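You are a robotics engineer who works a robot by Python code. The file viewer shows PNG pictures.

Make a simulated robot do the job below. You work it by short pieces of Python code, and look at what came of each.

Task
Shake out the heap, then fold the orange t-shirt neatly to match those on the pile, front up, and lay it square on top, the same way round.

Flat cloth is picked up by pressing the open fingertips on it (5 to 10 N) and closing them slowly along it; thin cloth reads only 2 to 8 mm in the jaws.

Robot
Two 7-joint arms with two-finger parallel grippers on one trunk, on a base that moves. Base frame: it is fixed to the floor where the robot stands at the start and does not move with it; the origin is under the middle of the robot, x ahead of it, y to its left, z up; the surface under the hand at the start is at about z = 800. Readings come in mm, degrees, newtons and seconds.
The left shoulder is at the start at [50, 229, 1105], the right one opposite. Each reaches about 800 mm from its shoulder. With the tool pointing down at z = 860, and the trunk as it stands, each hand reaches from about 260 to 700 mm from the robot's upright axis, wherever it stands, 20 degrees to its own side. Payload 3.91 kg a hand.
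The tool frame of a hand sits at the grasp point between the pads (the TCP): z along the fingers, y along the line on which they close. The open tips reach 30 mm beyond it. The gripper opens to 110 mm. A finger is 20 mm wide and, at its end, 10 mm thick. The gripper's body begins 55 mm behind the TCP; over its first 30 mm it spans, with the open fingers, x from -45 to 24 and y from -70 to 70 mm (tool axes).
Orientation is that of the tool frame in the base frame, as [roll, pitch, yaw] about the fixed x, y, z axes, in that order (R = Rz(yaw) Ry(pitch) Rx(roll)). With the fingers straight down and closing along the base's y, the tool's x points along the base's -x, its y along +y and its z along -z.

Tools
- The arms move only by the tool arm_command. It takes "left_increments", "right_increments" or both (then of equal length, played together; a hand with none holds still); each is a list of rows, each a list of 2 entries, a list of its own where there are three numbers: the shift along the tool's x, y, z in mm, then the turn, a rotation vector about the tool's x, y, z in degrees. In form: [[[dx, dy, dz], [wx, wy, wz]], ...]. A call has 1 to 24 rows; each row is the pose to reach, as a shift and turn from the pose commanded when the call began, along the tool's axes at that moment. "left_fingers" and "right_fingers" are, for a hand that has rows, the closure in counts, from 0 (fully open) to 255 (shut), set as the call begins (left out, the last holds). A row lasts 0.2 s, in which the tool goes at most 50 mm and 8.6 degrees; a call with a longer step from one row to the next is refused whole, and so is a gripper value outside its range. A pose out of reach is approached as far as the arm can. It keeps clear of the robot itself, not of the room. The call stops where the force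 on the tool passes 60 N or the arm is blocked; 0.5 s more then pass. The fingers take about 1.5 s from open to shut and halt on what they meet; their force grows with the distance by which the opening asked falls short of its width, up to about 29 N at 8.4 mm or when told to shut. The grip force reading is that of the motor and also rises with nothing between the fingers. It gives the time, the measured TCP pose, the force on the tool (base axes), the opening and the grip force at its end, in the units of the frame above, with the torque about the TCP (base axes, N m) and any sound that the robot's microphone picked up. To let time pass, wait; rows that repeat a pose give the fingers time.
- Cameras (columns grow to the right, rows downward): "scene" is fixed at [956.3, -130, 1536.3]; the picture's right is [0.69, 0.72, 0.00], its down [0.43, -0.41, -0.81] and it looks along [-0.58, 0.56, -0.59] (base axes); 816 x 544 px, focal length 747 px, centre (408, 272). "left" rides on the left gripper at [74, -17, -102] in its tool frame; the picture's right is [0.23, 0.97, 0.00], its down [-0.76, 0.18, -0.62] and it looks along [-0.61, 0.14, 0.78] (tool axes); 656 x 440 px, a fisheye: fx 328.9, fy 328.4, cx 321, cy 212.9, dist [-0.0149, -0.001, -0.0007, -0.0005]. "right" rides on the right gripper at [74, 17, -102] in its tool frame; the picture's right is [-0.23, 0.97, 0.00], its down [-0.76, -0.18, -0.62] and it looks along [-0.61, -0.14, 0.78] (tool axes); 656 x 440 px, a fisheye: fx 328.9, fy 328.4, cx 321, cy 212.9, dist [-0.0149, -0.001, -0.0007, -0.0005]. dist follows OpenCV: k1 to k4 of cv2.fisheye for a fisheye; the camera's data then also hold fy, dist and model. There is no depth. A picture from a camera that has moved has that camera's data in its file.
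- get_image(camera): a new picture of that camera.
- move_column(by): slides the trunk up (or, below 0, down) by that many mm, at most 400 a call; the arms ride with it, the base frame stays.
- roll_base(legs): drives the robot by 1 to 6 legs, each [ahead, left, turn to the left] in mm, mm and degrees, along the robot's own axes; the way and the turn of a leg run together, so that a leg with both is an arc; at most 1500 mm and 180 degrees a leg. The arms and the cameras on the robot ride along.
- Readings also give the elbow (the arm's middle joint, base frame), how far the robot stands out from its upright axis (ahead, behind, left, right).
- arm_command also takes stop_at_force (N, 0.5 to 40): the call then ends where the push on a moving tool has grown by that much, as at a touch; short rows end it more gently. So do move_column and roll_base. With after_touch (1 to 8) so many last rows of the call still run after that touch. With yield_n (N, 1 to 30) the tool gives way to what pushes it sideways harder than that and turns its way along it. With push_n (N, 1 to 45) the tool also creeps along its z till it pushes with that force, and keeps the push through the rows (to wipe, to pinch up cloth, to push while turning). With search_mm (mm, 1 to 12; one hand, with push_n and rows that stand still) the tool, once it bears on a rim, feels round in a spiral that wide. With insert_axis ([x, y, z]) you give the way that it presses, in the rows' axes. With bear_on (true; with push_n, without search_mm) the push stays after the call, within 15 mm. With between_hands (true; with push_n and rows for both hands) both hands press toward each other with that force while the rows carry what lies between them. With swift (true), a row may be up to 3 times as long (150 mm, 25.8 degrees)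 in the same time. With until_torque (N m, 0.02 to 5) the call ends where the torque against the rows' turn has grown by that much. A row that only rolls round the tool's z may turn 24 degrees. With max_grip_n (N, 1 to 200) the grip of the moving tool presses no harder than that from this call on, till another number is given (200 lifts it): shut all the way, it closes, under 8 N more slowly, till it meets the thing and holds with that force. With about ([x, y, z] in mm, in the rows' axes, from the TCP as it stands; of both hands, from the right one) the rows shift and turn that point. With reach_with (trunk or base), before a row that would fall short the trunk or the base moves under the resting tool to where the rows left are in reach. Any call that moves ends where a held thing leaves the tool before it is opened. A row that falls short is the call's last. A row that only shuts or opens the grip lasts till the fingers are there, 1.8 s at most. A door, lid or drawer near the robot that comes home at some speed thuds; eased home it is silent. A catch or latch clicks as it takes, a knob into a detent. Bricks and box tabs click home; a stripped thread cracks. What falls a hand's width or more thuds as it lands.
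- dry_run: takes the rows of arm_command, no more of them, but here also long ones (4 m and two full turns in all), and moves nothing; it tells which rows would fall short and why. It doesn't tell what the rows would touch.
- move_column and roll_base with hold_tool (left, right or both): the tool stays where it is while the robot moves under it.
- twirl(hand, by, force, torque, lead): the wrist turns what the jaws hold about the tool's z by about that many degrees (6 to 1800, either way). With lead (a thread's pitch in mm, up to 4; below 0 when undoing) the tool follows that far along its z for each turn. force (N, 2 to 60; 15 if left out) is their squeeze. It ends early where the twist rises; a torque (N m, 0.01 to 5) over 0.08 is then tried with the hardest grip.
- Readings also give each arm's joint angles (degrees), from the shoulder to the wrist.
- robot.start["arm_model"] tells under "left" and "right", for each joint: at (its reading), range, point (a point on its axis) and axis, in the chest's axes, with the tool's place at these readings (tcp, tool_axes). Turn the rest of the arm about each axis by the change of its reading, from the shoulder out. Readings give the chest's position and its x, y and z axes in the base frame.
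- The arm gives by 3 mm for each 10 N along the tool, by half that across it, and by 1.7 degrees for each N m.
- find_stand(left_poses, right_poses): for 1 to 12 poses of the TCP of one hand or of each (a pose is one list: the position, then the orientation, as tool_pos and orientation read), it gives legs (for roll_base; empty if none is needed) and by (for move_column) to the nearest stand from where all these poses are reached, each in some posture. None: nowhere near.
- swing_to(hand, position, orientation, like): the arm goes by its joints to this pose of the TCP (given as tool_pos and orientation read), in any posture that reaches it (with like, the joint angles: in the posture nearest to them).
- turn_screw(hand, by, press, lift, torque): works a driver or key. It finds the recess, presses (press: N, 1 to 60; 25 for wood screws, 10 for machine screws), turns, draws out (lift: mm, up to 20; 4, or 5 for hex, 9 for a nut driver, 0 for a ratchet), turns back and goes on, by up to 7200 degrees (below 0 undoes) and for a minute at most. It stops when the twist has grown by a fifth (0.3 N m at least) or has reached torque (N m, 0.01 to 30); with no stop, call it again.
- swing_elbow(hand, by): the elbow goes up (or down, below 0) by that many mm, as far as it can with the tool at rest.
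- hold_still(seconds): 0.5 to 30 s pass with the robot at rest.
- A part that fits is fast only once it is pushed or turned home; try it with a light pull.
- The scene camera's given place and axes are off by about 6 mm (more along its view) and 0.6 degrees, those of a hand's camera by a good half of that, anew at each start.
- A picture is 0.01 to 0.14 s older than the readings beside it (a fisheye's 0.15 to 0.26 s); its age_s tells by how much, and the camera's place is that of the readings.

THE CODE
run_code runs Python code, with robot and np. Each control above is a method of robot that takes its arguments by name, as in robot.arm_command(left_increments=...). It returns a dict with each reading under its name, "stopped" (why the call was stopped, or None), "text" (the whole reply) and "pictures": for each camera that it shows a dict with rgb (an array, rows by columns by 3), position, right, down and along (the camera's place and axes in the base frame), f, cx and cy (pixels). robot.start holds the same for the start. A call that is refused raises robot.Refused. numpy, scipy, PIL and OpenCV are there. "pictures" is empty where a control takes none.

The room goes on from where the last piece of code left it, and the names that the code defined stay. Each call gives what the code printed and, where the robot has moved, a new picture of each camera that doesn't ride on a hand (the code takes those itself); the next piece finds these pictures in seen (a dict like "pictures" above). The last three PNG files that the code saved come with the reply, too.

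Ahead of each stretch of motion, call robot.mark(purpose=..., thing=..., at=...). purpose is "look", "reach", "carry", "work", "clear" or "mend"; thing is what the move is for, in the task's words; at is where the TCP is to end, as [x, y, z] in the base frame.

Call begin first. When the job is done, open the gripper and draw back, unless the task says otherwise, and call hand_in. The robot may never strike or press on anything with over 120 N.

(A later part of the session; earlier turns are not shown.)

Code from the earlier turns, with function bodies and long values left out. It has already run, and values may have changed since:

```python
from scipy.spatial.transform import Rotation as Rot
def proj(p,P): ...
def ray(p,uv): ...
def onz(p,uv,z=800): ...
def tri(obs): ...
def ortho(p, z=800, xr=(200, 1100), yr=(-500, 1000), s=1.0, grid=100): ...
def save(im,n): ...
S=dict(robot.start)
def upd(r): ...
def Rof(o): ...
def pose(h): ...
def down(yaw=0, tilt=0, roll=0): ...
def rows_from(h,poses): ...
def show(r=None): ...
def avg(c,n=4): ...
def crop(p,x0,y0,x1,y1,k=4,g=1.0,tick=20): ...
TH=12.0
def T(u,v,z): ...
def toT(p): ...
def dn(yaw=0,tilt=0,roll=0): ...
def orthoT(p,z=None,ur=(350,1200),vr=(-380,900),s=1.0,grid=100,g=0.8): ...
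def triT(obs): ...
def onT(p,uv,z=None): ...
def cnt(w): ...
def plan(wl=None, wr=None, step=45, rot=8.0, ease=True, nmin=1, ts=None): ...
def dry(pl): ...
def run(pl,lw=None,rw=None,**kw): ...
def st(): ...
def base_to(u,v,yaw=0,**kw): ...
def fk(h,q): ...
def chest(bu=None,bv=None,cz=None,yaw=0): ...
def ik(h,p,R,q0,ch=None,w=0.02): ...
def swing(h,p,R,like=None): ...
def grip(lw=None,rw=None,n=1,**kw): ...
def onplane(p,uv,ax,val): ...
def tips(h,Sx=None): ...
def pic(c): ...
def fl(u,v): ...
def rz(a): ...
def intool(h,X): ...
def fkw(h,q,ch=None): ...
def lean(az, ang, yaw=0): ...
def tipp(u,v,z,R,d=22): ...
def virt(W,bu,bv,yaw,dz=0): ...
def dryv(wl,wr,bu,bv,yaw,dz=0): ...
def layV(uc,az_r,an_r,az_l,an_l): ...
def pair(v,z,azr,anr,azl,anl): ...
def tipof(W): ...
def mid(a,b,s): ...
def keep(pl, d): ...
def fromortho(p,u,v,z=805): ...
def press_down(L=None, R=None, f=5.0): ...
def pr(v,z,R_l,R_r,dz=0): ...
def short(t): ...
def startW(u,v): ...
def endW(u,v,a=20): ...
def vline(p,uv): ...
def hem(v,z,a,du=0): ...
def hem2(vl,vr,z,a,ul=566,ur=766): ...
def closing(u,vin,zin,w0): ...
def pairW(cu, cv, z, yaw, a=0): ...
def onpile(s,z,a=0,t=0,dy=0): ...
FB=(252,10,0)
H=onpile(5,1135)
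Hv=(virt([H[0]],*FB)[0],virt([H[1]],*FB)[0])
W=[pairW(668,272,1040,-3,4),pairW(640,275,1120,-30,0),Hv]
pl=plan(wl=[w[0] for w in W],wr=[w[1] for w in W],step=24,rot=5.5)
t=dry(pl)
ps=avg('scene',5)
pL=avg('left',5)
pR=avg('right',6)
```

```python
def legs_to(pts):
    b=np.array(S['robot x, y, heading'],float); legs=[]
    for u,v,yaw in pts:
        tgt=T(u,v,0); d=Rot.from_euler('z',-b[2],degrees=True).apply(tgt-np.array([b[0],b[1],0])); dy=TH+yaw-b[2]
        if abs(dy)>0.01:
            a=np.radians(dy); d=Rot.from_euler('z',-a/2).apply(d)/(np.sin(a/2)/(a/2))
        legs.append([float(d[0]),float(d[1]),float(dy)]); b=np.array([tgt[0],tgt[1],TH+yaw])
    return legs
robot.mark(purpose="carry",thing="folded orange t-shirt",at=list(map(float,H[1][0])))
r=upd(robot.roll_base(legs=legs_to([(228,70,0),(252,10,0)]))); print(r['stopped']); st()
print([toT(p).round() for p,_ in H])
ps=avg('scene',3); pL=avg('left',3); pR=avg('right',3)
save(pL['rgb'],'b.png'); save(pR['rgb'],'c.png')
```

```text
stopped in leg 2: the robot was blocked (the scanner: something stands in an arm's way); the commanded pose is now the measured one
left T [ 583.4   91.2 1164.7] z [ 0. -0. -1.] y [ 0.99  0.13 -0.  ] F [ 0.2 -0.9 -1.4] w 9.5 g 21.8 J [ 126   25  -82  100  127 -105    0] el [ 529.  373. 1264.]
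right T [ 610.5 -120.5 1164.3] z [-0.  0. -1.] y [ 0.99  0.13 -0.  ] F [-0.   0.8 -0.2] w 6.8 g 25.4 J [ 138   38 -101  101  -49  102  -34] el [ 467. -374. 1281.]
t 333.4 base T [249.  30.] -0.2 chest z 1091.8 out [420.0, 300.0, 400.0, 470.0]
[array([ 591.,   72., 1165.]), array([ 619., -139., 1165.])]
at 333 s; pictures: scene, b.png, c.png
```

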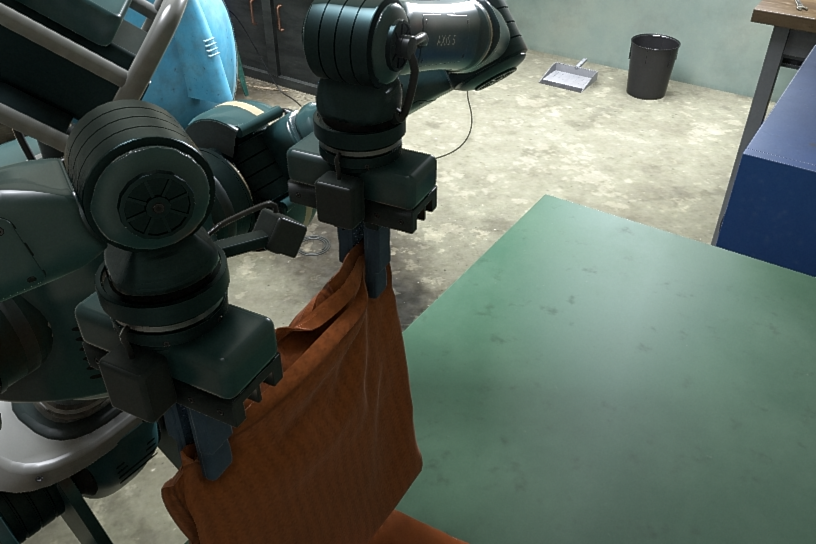

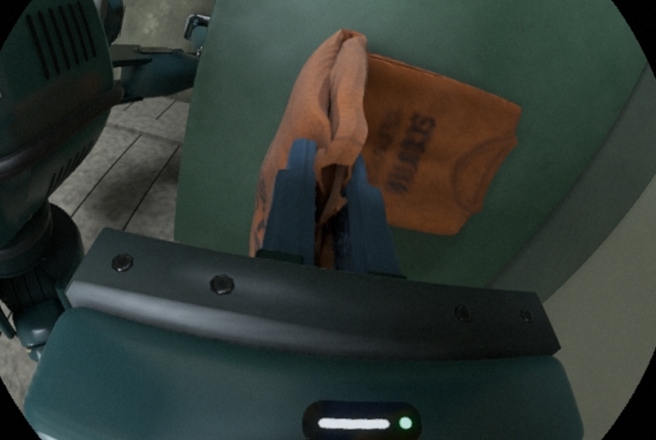

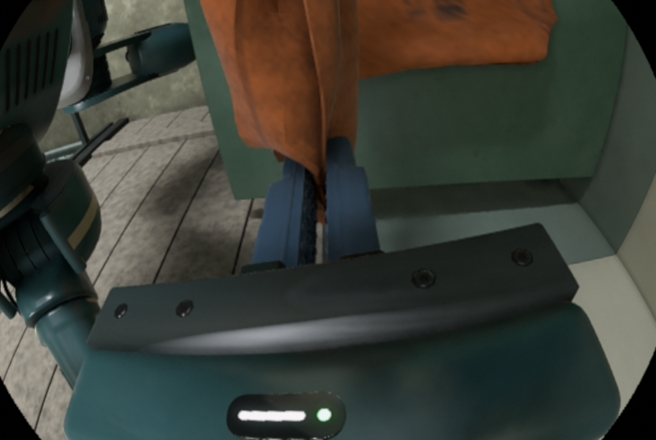

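```python
pR=avg('right',8); pL=avg('left',6)
save(crop(pR,150,120,656,400,2,0.6),'a.png')
for uv in((582,180),(450,190),(300,203),(255,212),(253,205)): print(uv,np.round(onT(pR,uv,0)),np.round(onT(pR,uv,800)))
print(toT(np.array(pR['position'])))
print(r['text'])
```

```text
(582, 180) [2054. -948.    0.] [1145. -377.  800.]
(450, 190) [1163. -962.    0.] [ 818. -382.  800.]
(300, 203) [ 424. -972.    0.] [ 546. -386.  800.]
(255, 212) [  192. -1005.     0.] [ 461. -398.  800.]
(253, 205) [ 192. -961.    0.] [ 461. -382.  800.]
[ 616.68394332  -44.69243836 1265.1       ]
time: 333.4
left_tool_pos: [551.7, 210.5, 1164.7]
left_orientation: [-180.0, 0.2, 109.7]
left_force: [0.4, -0.8, -1.4]
left_moment: [-0.01, 0.02, 0.1]
left_width: 9.5
left_gripper_force: 21.8
left_joint angles: [126.0, 25.4, -82.1, 99.9, 127.3, -105.1, 0.0]
left_elbow: [440.2, 475.2, 1263.9]
right_tool_pos: [622.2, 9.1, 1164.3]
right_orientation: [-180.0, -0.1, 109.5]
right_force: [-0.2, 0.8, -0.2]
right_moment: [-0.03, 0.01, 0.07]
right_width: 6.8
right_gripper_force: 25.4
right_joint angles: [138.3, 38.0, -101.0, 101.3, -49.1, 101.6, -33.9]
right_elbow: [535.1, -269.1, 1281.2]
trunk travel left (down, up): [-312.0, 191.0]
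robot x, y, heading: [236.9, 81.1, 11.8]
stands out: [420.0, 300.0, 400.0, 470.0]
chest position: [234.4, 81.1, 1091.8]
chest axes: [[0.9791, 0.2033, -0.0001], [-0.2033, 0.9791, 0.0], [0.0001, 0.0, 1.0]]
stops so far: 4
stopped in leg 2: the robot was blocked (the scanner: something stands in an arm's way); the commanded pose is now the measured one
at 333 s; pictures: a.png
```

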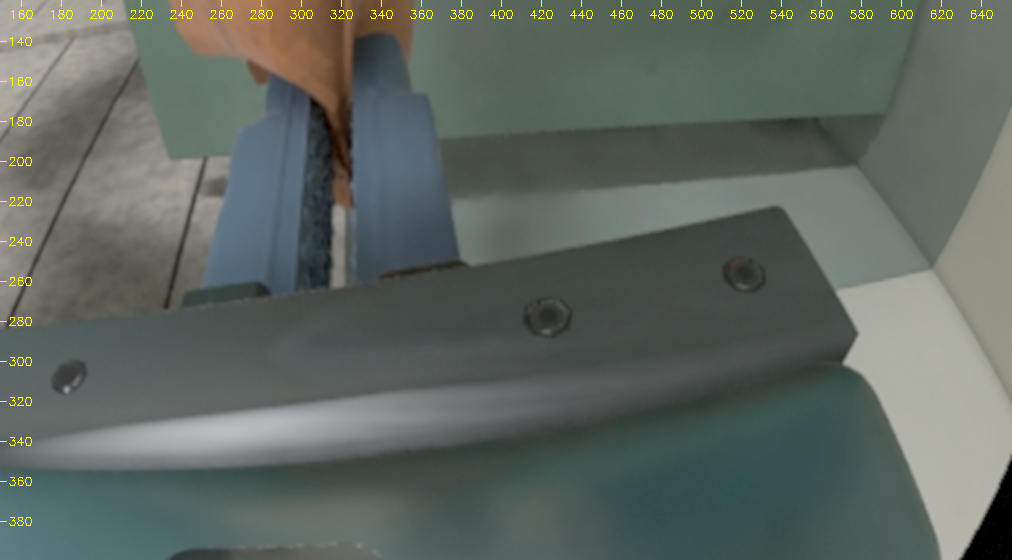

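```python
c=toT(np.array(pR['position']))
for uv in((560,179),(578,202),(615,255)):
    a=np.array(onT(pR,uv,800)); d=(a-c)
    for uw in (1170,1200): print(uv,uw,(c+d*(uw-c[0])/d[0]).round())
FB=(252,88,0)
L=[onpile(5,1135),onpile(30,1080,0),onpile(120,1000,-3),onpile(210,920,-4),onpile(265,862,-4),onpile(330,880,15)]
print(short(dryv([w[0] for w in L],[w[1] for w in L],*FB,0)))
save(orthoT(pL,835,(540,1000),(-240,220),2,50),'a.png')
```

```text
(560, 179) 1170 [1170. -440.  702.]
(560, 179) 1200 [1200. -462.  672.]
(578, 202) 1170 [1170. -445.  791.]
(578, 202) 1200 [1200. -467.  765.]
(615, 255) 1170 [1170. -452.  959.]
(615, 255) 1200 [1200. -474.  942.]
OK
at 333 s; pictures: scene, a.png
```

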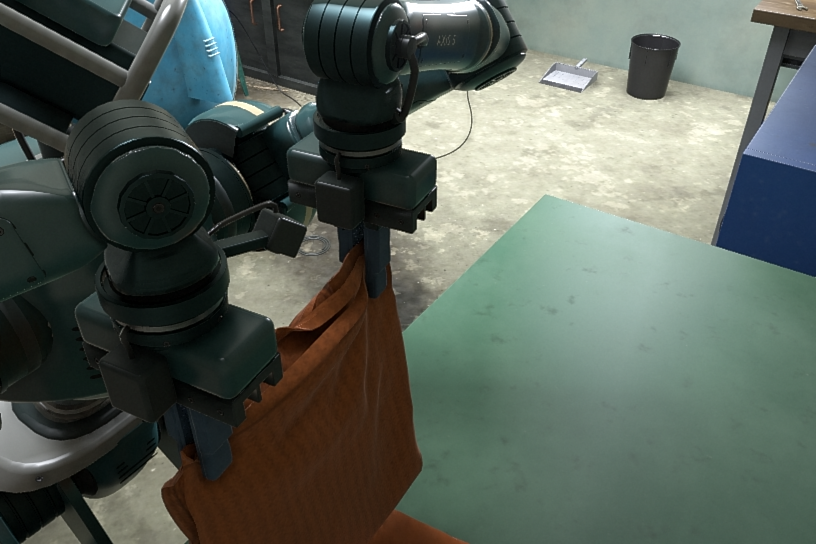

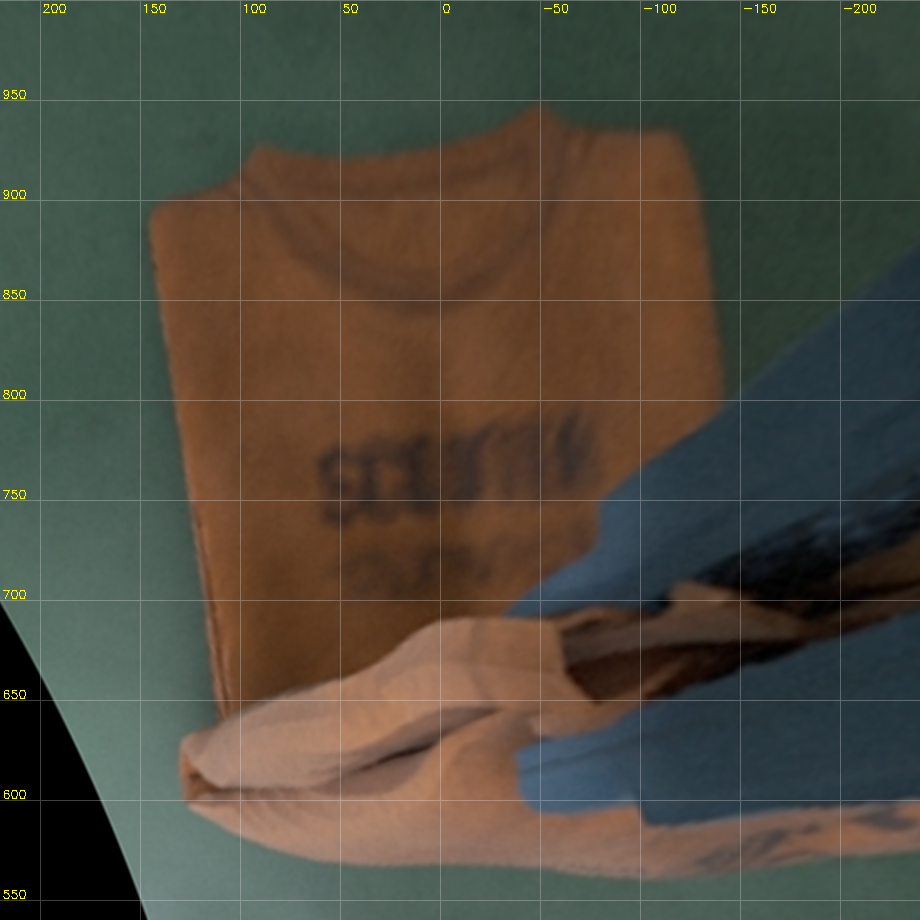

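```python
PY=8.0; PN=np.array([600.,-33.]); ax=np.array([np.cos(np.radians(PY)),np.sin(np.radians(PY))]); lf=np.array([-ax[1],ax[0]])
robot.mark(purpose="carry",thing="folded orange t-shirt",at=list(map(float,pose('right')[0])))
base_to(251,88,0,hold_tool='both'); st()
W=[onpile(-12,1122,0,-5,5),onpile(-10,1104,0,-5,6)]
pl=plan(wl=[w[0] for w in W],wr=[w[1] for w in W],step=8,rot=2)
t=dry(pl); print(t,len(pl['left']))
if 'every' in t and toT(np.array(S['right_elbow']))[1]>-362:
    robot.mark(purpose="carry",thing="folded orange t-shirt",at=list(map(float,onpile(263,860)[1][0])))
    r=run(pl); st()
ps=avg('scene',3); pL=avg('left',3); pR=avg('right',3)
save(orthoT(pL,840,(540,1000),(-240,220),2,50),'a.png');save(pL['rgb'],'b.png'); save(pR['rgb'],'c.png')
```

```text
left T [ 583.7   91.1 1164.2] z [ 0. -0. -1.] y [ 0.99  0.13 -0.  ] F [ 0.2 -0.9 -1.4] w 9.5 g 21.5 J [ 126   15  -82   93  127 -103    3] el [ 545.  379. 1272.]
right T [ 610.3 -120.8 1164.4] z [-0.  0. -1.] y [ 0.99  0.13 -0.  ] F [ 0.1  1.  -0.2] w 6.8 g 25.5 J [ 138   47 -101  104  -52  106  -39] el [ 449. -355. 1257.]
t 335.4 base T [251.  90.] -0.3 chest z 1091.8 out [420.0, 300.0, 350.0, 510.0]
every row is in reach 10
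  >> ["left joints allow a turn about the tool's z of: [190.0, -190.0]", "right joints allow a turn about the tool's z of: [240.0, -130.0]", 'stops so far: 4']
left T [ 564.8   63.9 1133.4] z [ 0.  0. -1.] y [0.97 0.25 0.  ] F [ 0.1 -0.4 -1.1] w 9.5 g 21.4 J [125  12 -83  97 126 -98  14] el [ 550.  360. 1271.]
right T [ 616.3 -142.1 1133.6] z [ 0.  0. -1.] y [0.97 0.24 0.  ] F [ 0.1  0.6 -0.1] w 6.8 g 25.7 J [ 134   52 -101  107  -56  105  -47] el [ 446. -373. 1233.]
t 338.4 base T [251.  91.] -0.3 chest z 1091.8 out [430.0, 300.0, 320.0, 530.0]
at 338 s; pictures: scene, a.png, b.png, c.png
```

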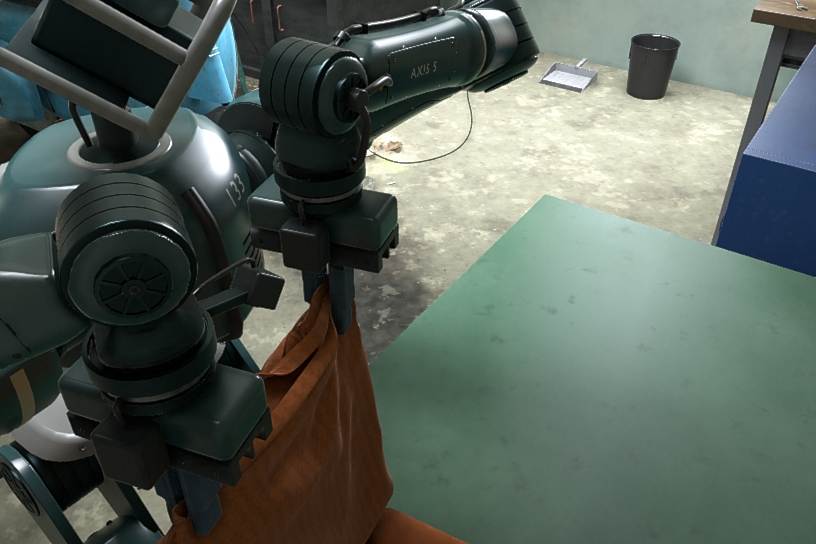

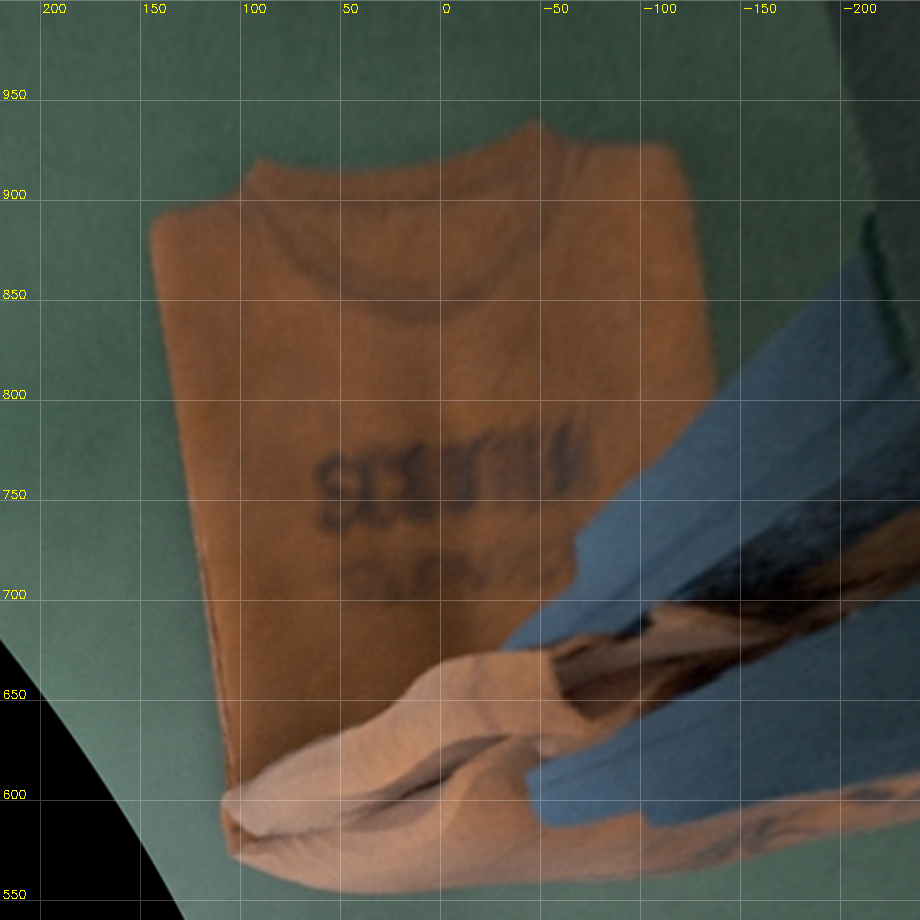

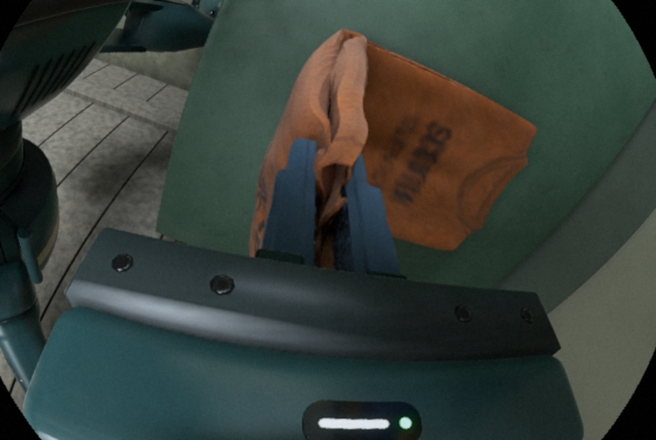

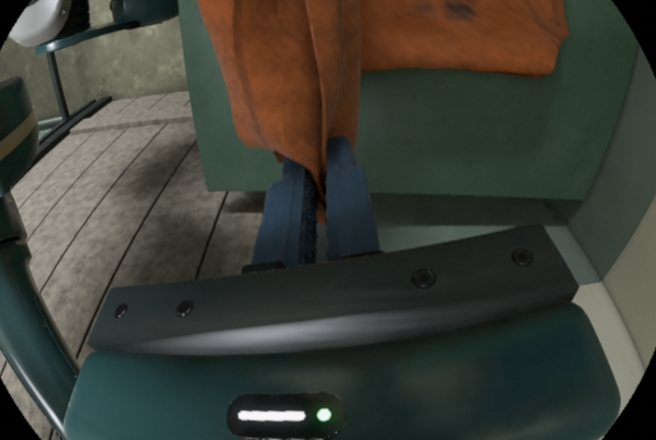

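```python
W=[onpile(10,1094,0,-5,5),onpile(48,1070,-1,-5,3),onpile(128,992,-3,-3,0)]
pl=plan(wl=[w[0] for w in W],wr=[w[1] for w in W],step=14,rot=3)
t=dry(pl); print(t,len(pl['left']))
if 'every' in t:
    r=run(pl); st()
ps=avg('scene',3); pL=avg('left',3); pR=avg('right',3)
save(orthoT(pL,845,(540,1000),(-240,220),2,50),'a.png');save(pL['rgb'],'b.png'); save(pR['rgb'],'c.png')
```

```text
every row is in reach 14
  >> ["left joints allow a turn about the tool's z of: [160.0, -210.0]", "right joints allow a turn about the tool's z of: [240.0, -120.0]", 'stops so far: 4']
left T [ 714.3   87.3 1022.3] z [-0.05 -0.01 -1.  ] y [ 0.99  0.14 -0.05] F [ 0.2 -0.9 -0.5] w 9.5 g 22.1 J [109  11 -94  79 111 -94 -15] el [ 591.  358. 1191.]
right T [ 743.7 -123.6 1022.3] z [-0.05 -0.01 -1.  ] y [ 0.99  0.14 -0.05] F [-0.1  0.7  0. ] w 6.8 g 25.8 J [ 117   39 -108   87  -68   93  -54] el [ 526. -319. 1202.]
t 341.8 base T [251.  91.] -0.3 chest z 1092.2 out [560.0, 300.0, 330.0, 480.0]
at 342 s; pictures: scene, a.png, b.png, c.png
```

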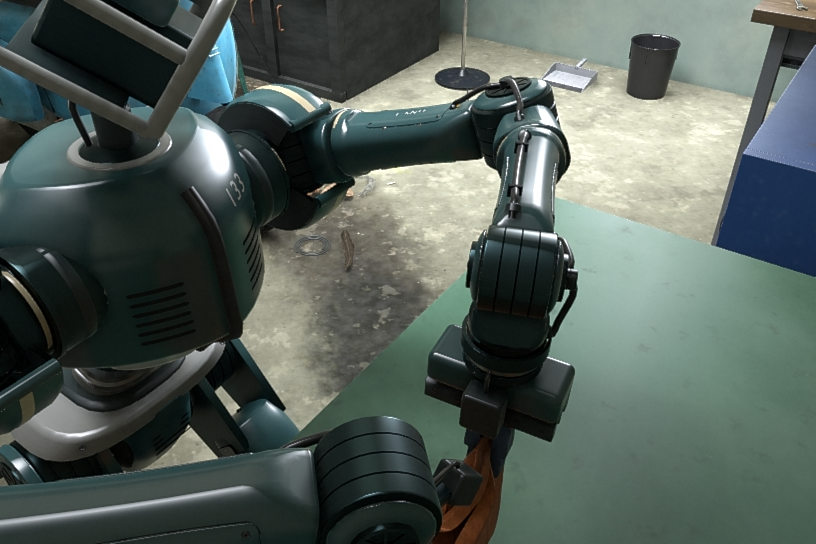

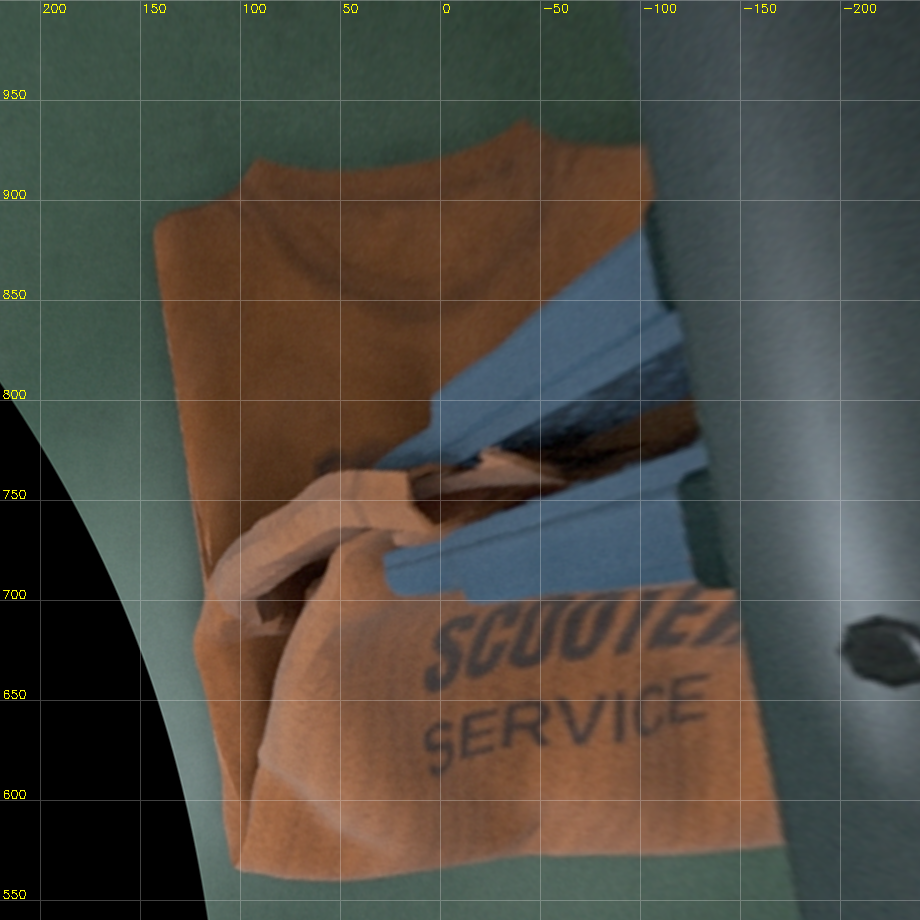

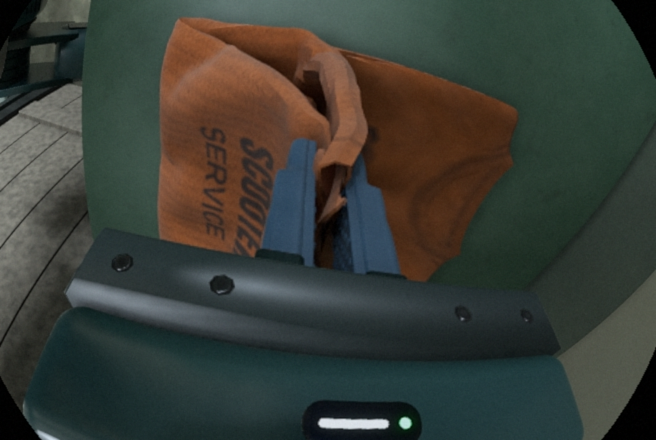

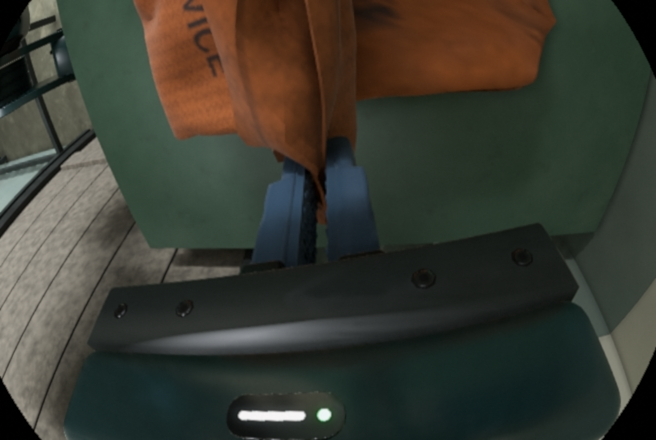

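```python
for z in (850,865): print(z,'R corner',np.round(onT(pR,(178,137),z)),'R edge',np.round(onT(pR,(140,10),z)),'L corner',np.round(onT(pL,(178,19),z)))
print('pile right edge',np.round(onT(pR,(365,100),832)),np.round(onT(pR,(530,85),832)))
W=[onpile(195,928,-4,-2,0),onpile(238,888,-4,-1,0),onpile(256,872,-4,0,0)]
pl=plan(wl=[w[0] for w in W],wr=[w[1] for w in W],step=16,rot=3)
t=dry(pl); print(t,len(pl['left']))
if 'every' in t:
    r=run(pl); st()
ps=avg('scene',3); pL=avg('left',3); pR=avg('right',3)
save(orthoT(pL,850,(540,1000),(-240,220),2,50),'a.png');save(pL['rgb'],'b.png'); save(pR['rgb'],'c.png')
```

```text
850 R corner [ 588. -163.  850.] R edge [582. -29. 850.] L corner [569. 103. 850.]
865 R corner [ 597. -156.  865.] R edge [592. -30. 865.] L corner [576. 106. 865.]
pile right edge [ 772. -150.  832.] [ 940. -129.  832.]
every row is in reach 12
  >> ["left joints allow a turn about the tool's z of: [120.0, -220.0]", "right joints allow a turn about the tool's z of: [250.0, -90.0]", 'stops so far: 4']
left T [840.4 108.7 902.1] z [-0.07 -0.01 -1.  ] y [ 0.99  0.14 -0.07] F [-0.7 -1.7 -0.2] w 9.5 g 21.4 J [  94   -3 -101   37  104  -89  -43] el [ 607.  283. 1107.]
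right T [ 869.5 -102.4  902.3] z [-0.07 -0.01 -1.  ] y [ 0.99  0.14 -0.07] F [-0.3  0.7  0.7] w 6.8 g 25.7 J [  97   14 -111   40  -70   87  -75] el [ 601. -200. 1121.]
t 345.5 base T [251.  91.] -0.3 chest z 1092.1 out [690.0, 300.0, 300.0, 360.0]
at 346 s; pictures: scene, a.png, b.png, c.png
```

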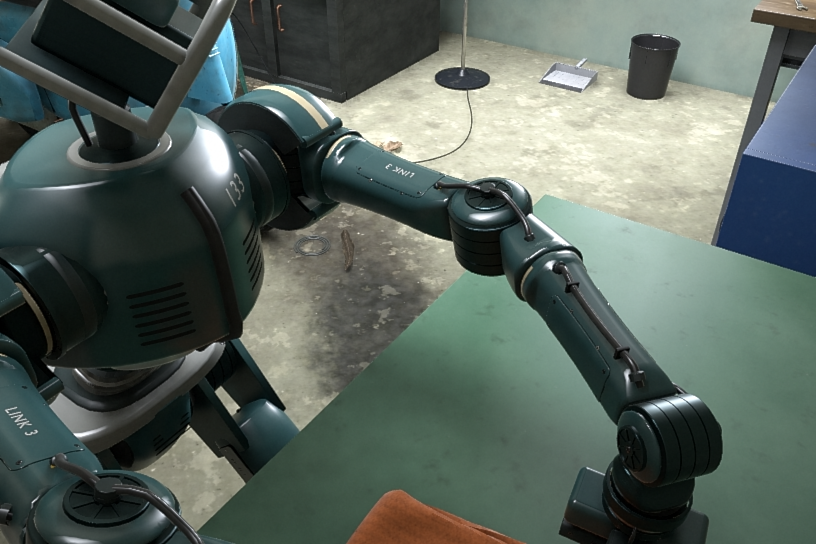

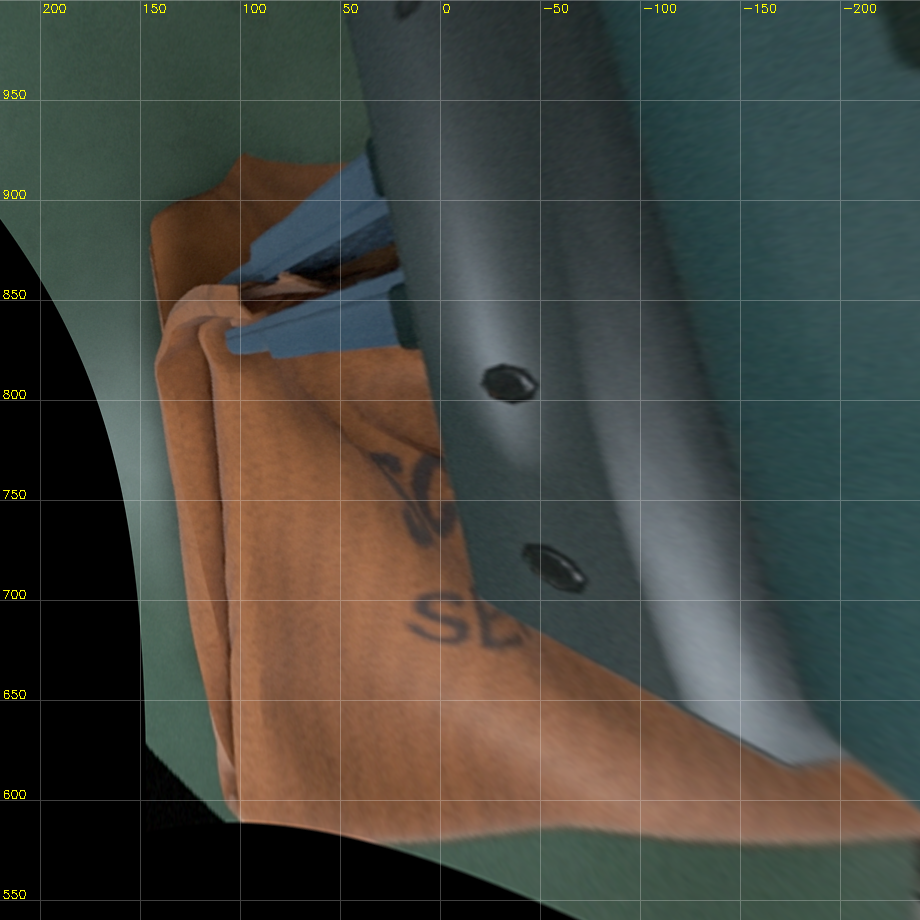

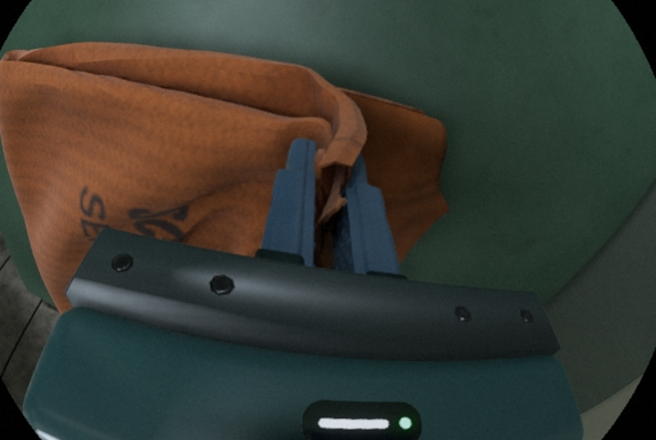

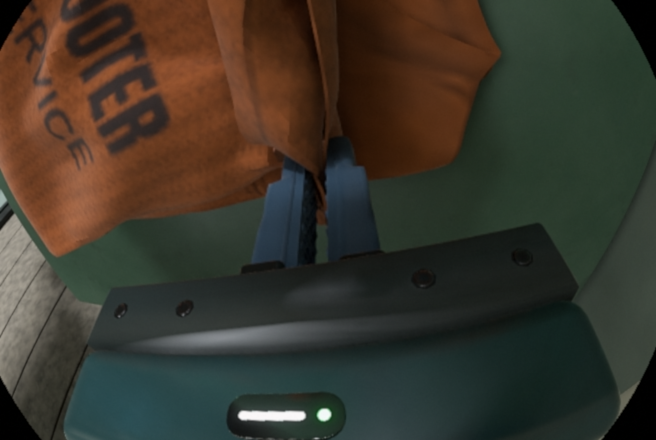

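```python
ps=avg('scene',6); pL=avg('left',6); pR=avg('right',6)
print('near-left',triT([(ps,(396,490)),(pL,(6,53))]))
for z in (850,860,870): print(z,'R corner',np.round(onT(pR,(56,256),z)),'R side',np.round(onT(pR,(130,220),z)),np.round(onT(pR,(250,195),z)),'L side',np.round(onT(pL,(100,42),z)),np.round(onT(pL,(300,66),z)))
print('pile FR',np.round(onT(pR,(458,163),833)),'collar R',np.round(onT(pR,(501,55),833)),'FL',np.round(onT(pL,(443,122),833)),'collar L',np.round(onT(pL,(448,208),833)))
save(crop(ps,320,460,560,544,4,0.7),'a.png')
save(orthoT(pR,858,(540,1000),(-240,100),2,50),'b.png')
```

```text
near-left (array([598.2, 107. , 850.4]), array([1. , 1.2]))
850 R corner [ 576. -198.  850.] R side [ 718. -152.  850.] [ 819. -134.  850.] L side [699. 126. 850.] [814. 142. 850.]
860 R corner [ 596. -187.  860.] R side [ 728. -143.  860.] [ 823. -127.  860.] L side [707. 130. 860.] [814. 145. 860.]
870 R corner [ 617. -176.  870.] R side [ 739. -135.  870.] [ 827. -120.  870.] L side [715. 133. 870.] [814. 147. 870.]
pile FR [ 945. -127.  833.] collar R [964. -58. 833.] FL [897. 141. 833.] collar L [933.  91. 833.]
at 346 s; pictures: a.png, b.png
```

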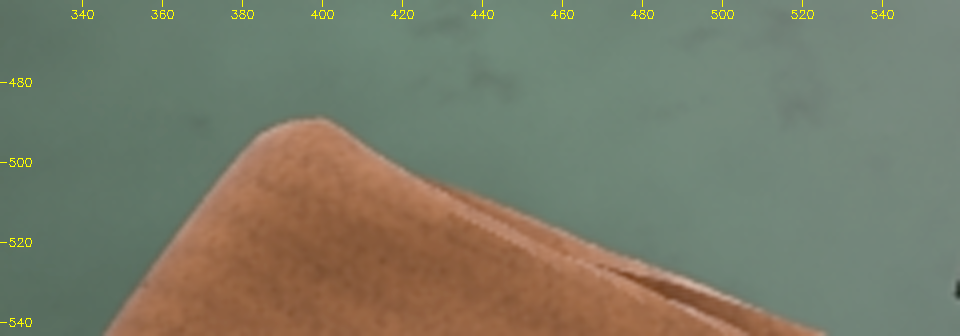

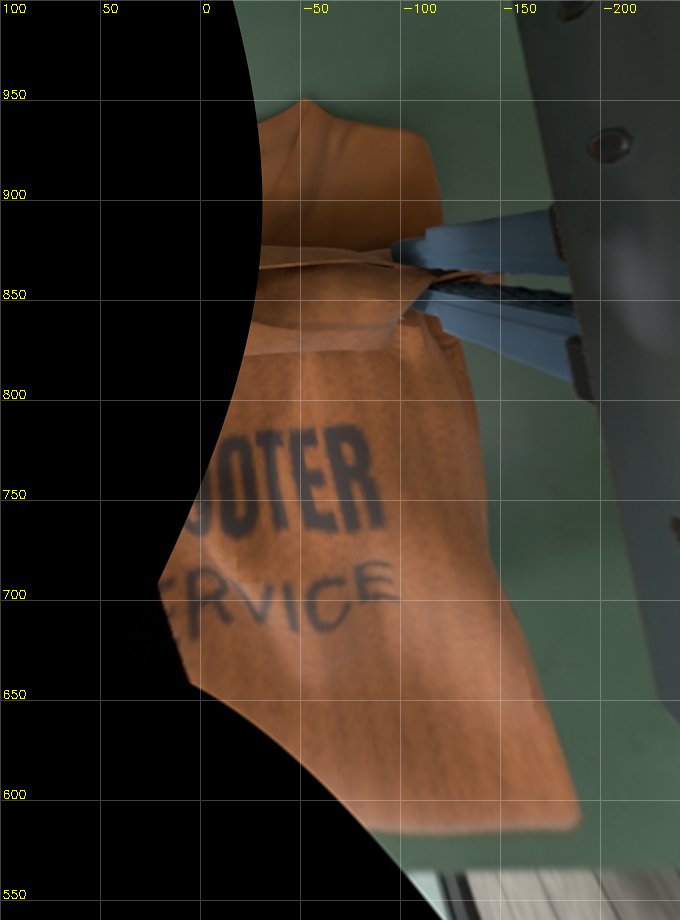

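```python
def sp(p): 
    d=np.array(p[:2])-PN; return np.round([d@ax,d@lf],0)
for uv in((346,543),(364,517),(380,498)): print('mine',sp(onT(ps,uv,852)))
for uv in((353,543),(366,525),(378,511)): print('pile',sp(onT(ps,uv,828)))
for z in (865,875): print('R',sp(onT(pR,(56,256),z)),sp(onT(pR,(20,205),z)),sp(onT(pR,(2,172),z)),'L',sp(onT(pL,(2,120),z)),sp(onT(pL,(30,250),z)),sp(onT(pL,(50,300),z)))
for a in(-6,-8,-10):
    L=[onpile(262,857,a),onpile(300,868,10),onpile(365,880,28)]
    print(a,short(dry(plan(wl=[w[0] for w in L],wr=[w[1] for w in L],step=20))))
```

```text
mine [ 1. 56.]
mine [ 2. 92.]
mine [  6. 122.]
pile [-1. 73.]
pile [ 0. 99.]
pile [  4. 121.]
R [ -14. -148.] [-11. -86.] [ -7. -51.] L [22. 91.] [ -6. -54.] [ -23. -150.]
R [   7. -139.] [ 10. -82.] [ 14. -50.] L [38. 98.] [ 12. -38.] [  -3. -126.]
-6 OK
-8 OK
-10 left hand would fall short: row 2 (row 2: the arm is stretched; short by 7.0 mm and 1.0 degrees; another posture of the arm reaches the last pose; with reach_with the robot looks for a place from which the rows are in reach) | right
at 346 s; pictures: scene
```

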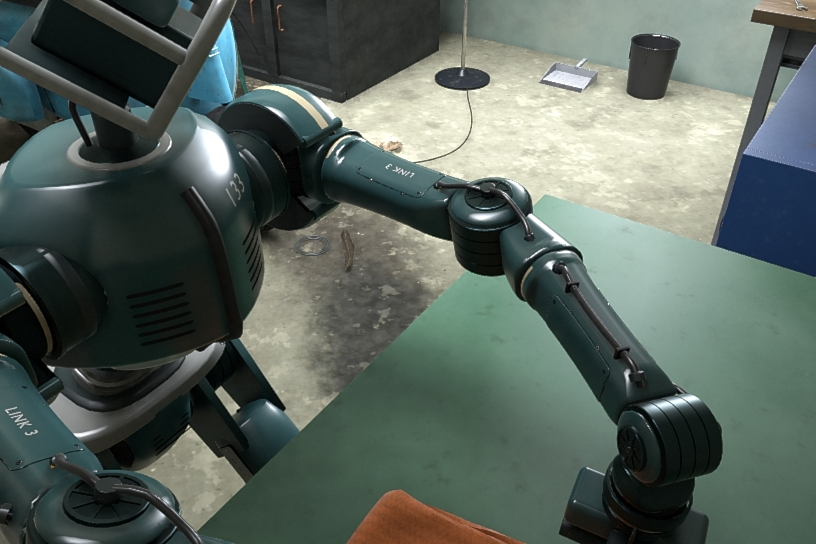

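```python
W=[onpile(260,856,-7,0,0.8)]
pl=plan(wl=[w[0] for w in W],wr=[w[1] for w in W],step=7,rot=2)
t=dry(pl); print(t,len(pl['left']))
if 'every' in t:
    r=run(pl,stop_at_force=8); st()
    W=[onpile(278,861,1,0,0.8),onpile(298,869,10,0,0.8)]
    pl=plan(wl=[w[0] for w in W],wr=[w[1] for w in W],step=8,rot=3.5,ease=False)
    t=dry(pl); print(t,len(pl['left']))
    if 'every' in t:
        robot.mark(purpose="clear",thing="folded orange t-shirt",at=list(map(float,W[-1][1][0])))
        r=run(pl,lw=92,rw=92); st()
ps=avg('scene',3); pL=avg('left',3); pR=avg('right',3)
save(pL['rgb'],'b.png'); save(pR['rgb'],'c.png')
```

```text
every row is in reach 3
  >> ["left joints allow a turn about the tool's z of: [120.0, -220.0]", "right joints allow a turn about the tool's z of: [250.0, -90.0]", 'stops so far: 4']
left T [844.9 109.1 886.3] z [-0.12 -0.01 -0.99] y [ 0.98  0.15 -0.12] F [ 0.6 -1.   1.6] w 9.5 g 22.0 J [  90   -8 -101   24  104  -92  -50] el [ 603.  253. 1091.]
right T [ 877.9 -102.3  887.8] z [-0.12 -0.02 -0.99] y [ 0.98  0.15 -0.12] F [-0.3  0.7  4. ] w 7.0 g 26.4 J [  93    8 -110   25  -70   91  -82] el [ 607. -164. 1100.]
t 347.4 base T [251.  91.] -0.3 chest z 1092.1 out [700.0, 300.0, 300.0, 320.0]
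every row is in reach 5
  >> ["left joints allow a turn about the tool's z of: [130.0, -210.0]", "right joints allow a turn about the tool's z of: [250.0, -100.0]", 'stops so far: 4']
left T [873.9 113.  898. ] z [ 0.17  0.02 -0.99] y [0.97 0.15 0.17] F [ 0.2  0.2 -0.1] w 92.3 g 0.0 J [  94    0 -103   43   95  -78  -38] el [ 609.  296. 1111.]
right T [907.3 -97.2 896.3] z [ 0.16  0.03 -0.99] y [0.97 0.15 0.17] F [-0.1  0.1  0.2] w 91.4 g 0.2 J [  97   17 -110   44  -75   73  -73] el [ 599. -212. 1120.]
t 348.9 base T [251.  91.] -0.3 chest z 1092.1 out [720.0, 300.0, 300.0, 370.0]
at 349 s; pictures: scene, b.png, c.png
```

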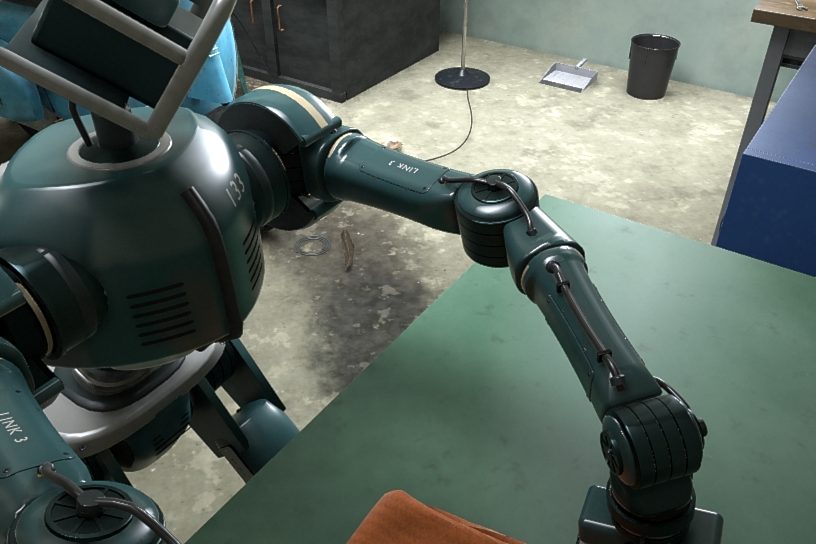

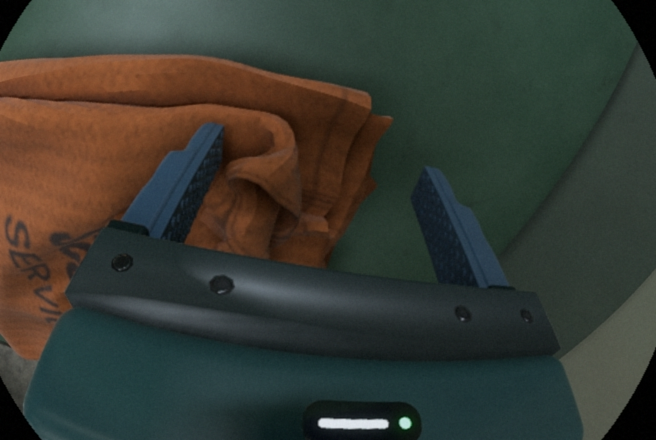

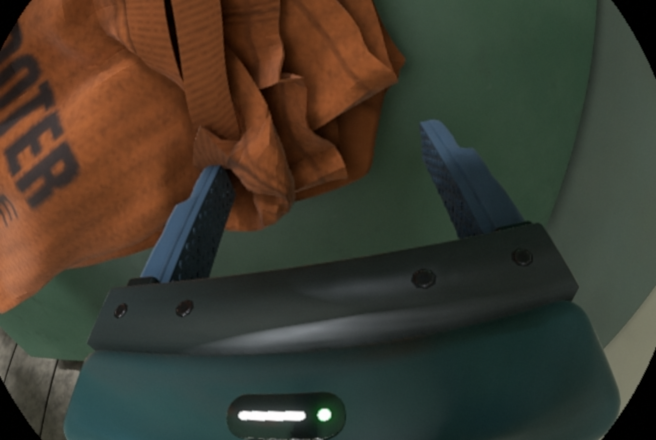

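```python
pL=avg('left',10); pR=avg('right',10)
save(crop(pL,120,40,440,290,3,0.6),'a.png')
save(crop(pR,80,0,420,270,3,0.6),'b.png')
a=orthoT(pL,868,(760,980),(0,180),3,20,0.6); b=orthoT(pR,868,(760,980),(-160,20),3,20,0.6)
save(np.hstack([np.array(a),np.array(b)]),'c.png')
```

```text
at 349 s; pictures: a.png, b.png, c.png
```

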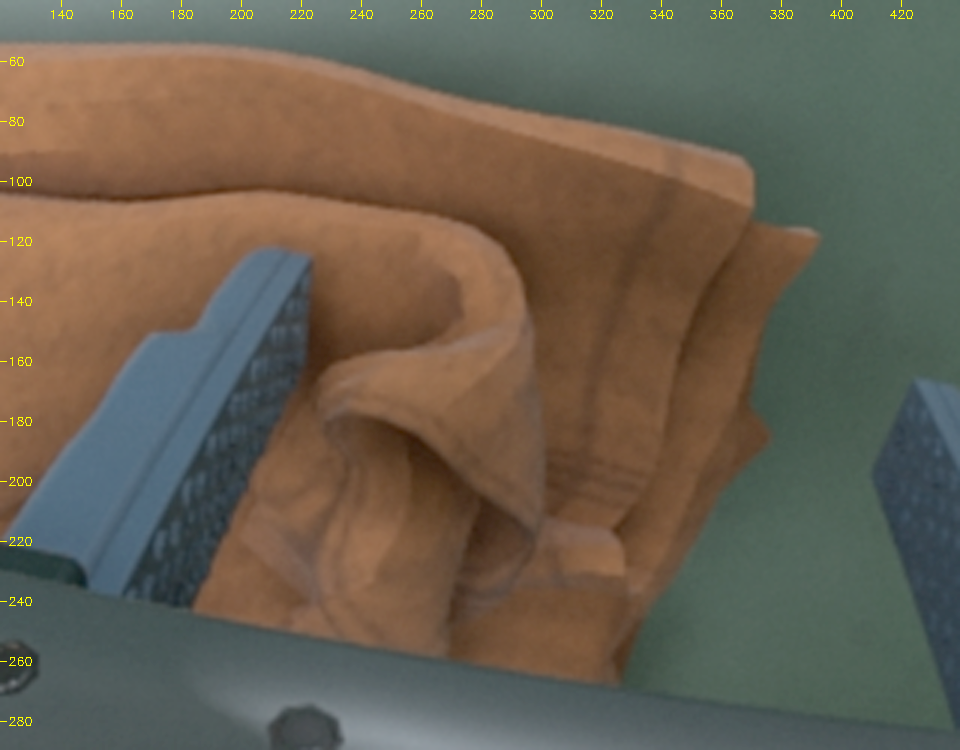

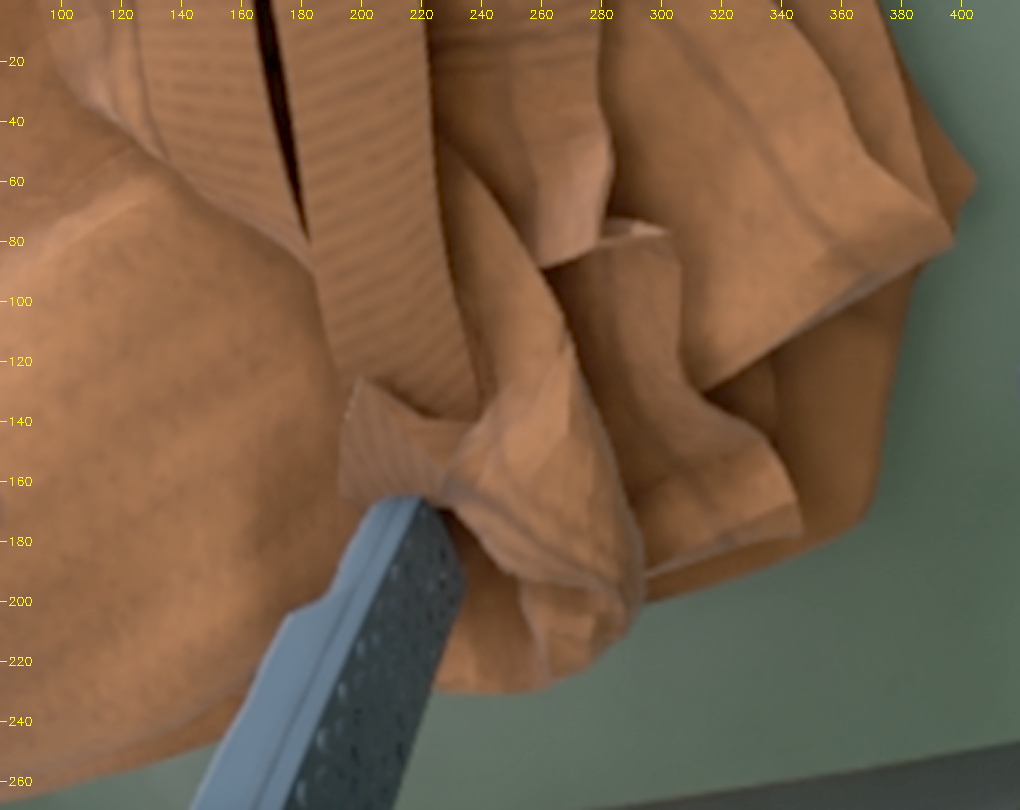

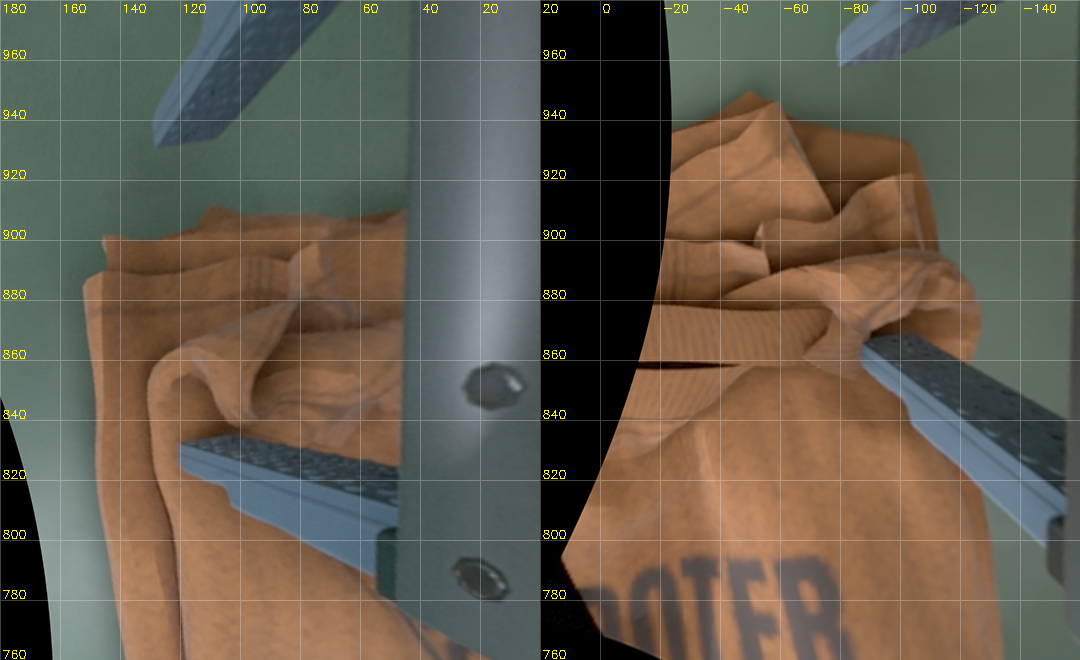

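```python
def nearf(sl,sr,z,a,tl=106.5,tr=-106.5,w=92):
    out=[]
    for s,t in((sl,tl),(sr,tr)):
        c=PN+(s+w/2*np.cos(np.radians(a)))*ax+t*lf
        out.append(tipp(c[0],c[1],z+w/2*np.sin(np.radians(a)),lean(PY,a,PY-90),30))
    return out
W=[nearf(264,268,867,13,103,-101),nearf(282,288,878,17,100,-97),nearf(303,309,875,22,99,-96),nearf(323,329,866,27,99,-96),nearf(340,346,866,31,99,-96)]
pl=plan(wl=[w[0] for w in W],wr=[w[1] for w in W],step=10,rot=3)
t=dry(pl); print(t,len(pl['left']))
if 'every' in t:
    robot.mark(purpose="work",thing="shoulders and collar of the orange t-shirt, smooth flat",at=list(map(float,W[-1][1][0])))
    r=run(pl); st()
ps=avg('scene',2); pL=avg('left',4); pR=avg('right',4)
save(pL['rgb'],'b.png'); save(pR['rgb'],'c.png')
```

```text
every row is in reach 10
  >> ["left joints allow a turn about the tool's z of: [130.0, -210.0]", "right joints allow a turn about the tool's z of: [240.0, -100.0]", 'stops so far: 4']
left T [946.5 115.6 915.1] z [ 0.51  0.07 -0.86] y [0.85 0.12 0.52] F [0.  0.2 0.3] w 92.3 g 0.1 J [  95   -4 -109   37   83  -62  -35] el [ 607.  276. 1112.]
right T [979.3 -76.4 915.7] z [ 0.51  0.07 -0.86] y [0.85 0.12 0.51] F [-0.2 -0.1  0.1] w 91.4 g 0.0 J [  95   14 -110   40  -83   53  -70] el [ 603. -195. 1113.]
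t 351.4 base T [251.  91.] -0.3 chest z 1093.0 out [800.0, 300.0, 300.0, 350.0]
at 351 s; pictures: scene, b.png, c.png
```

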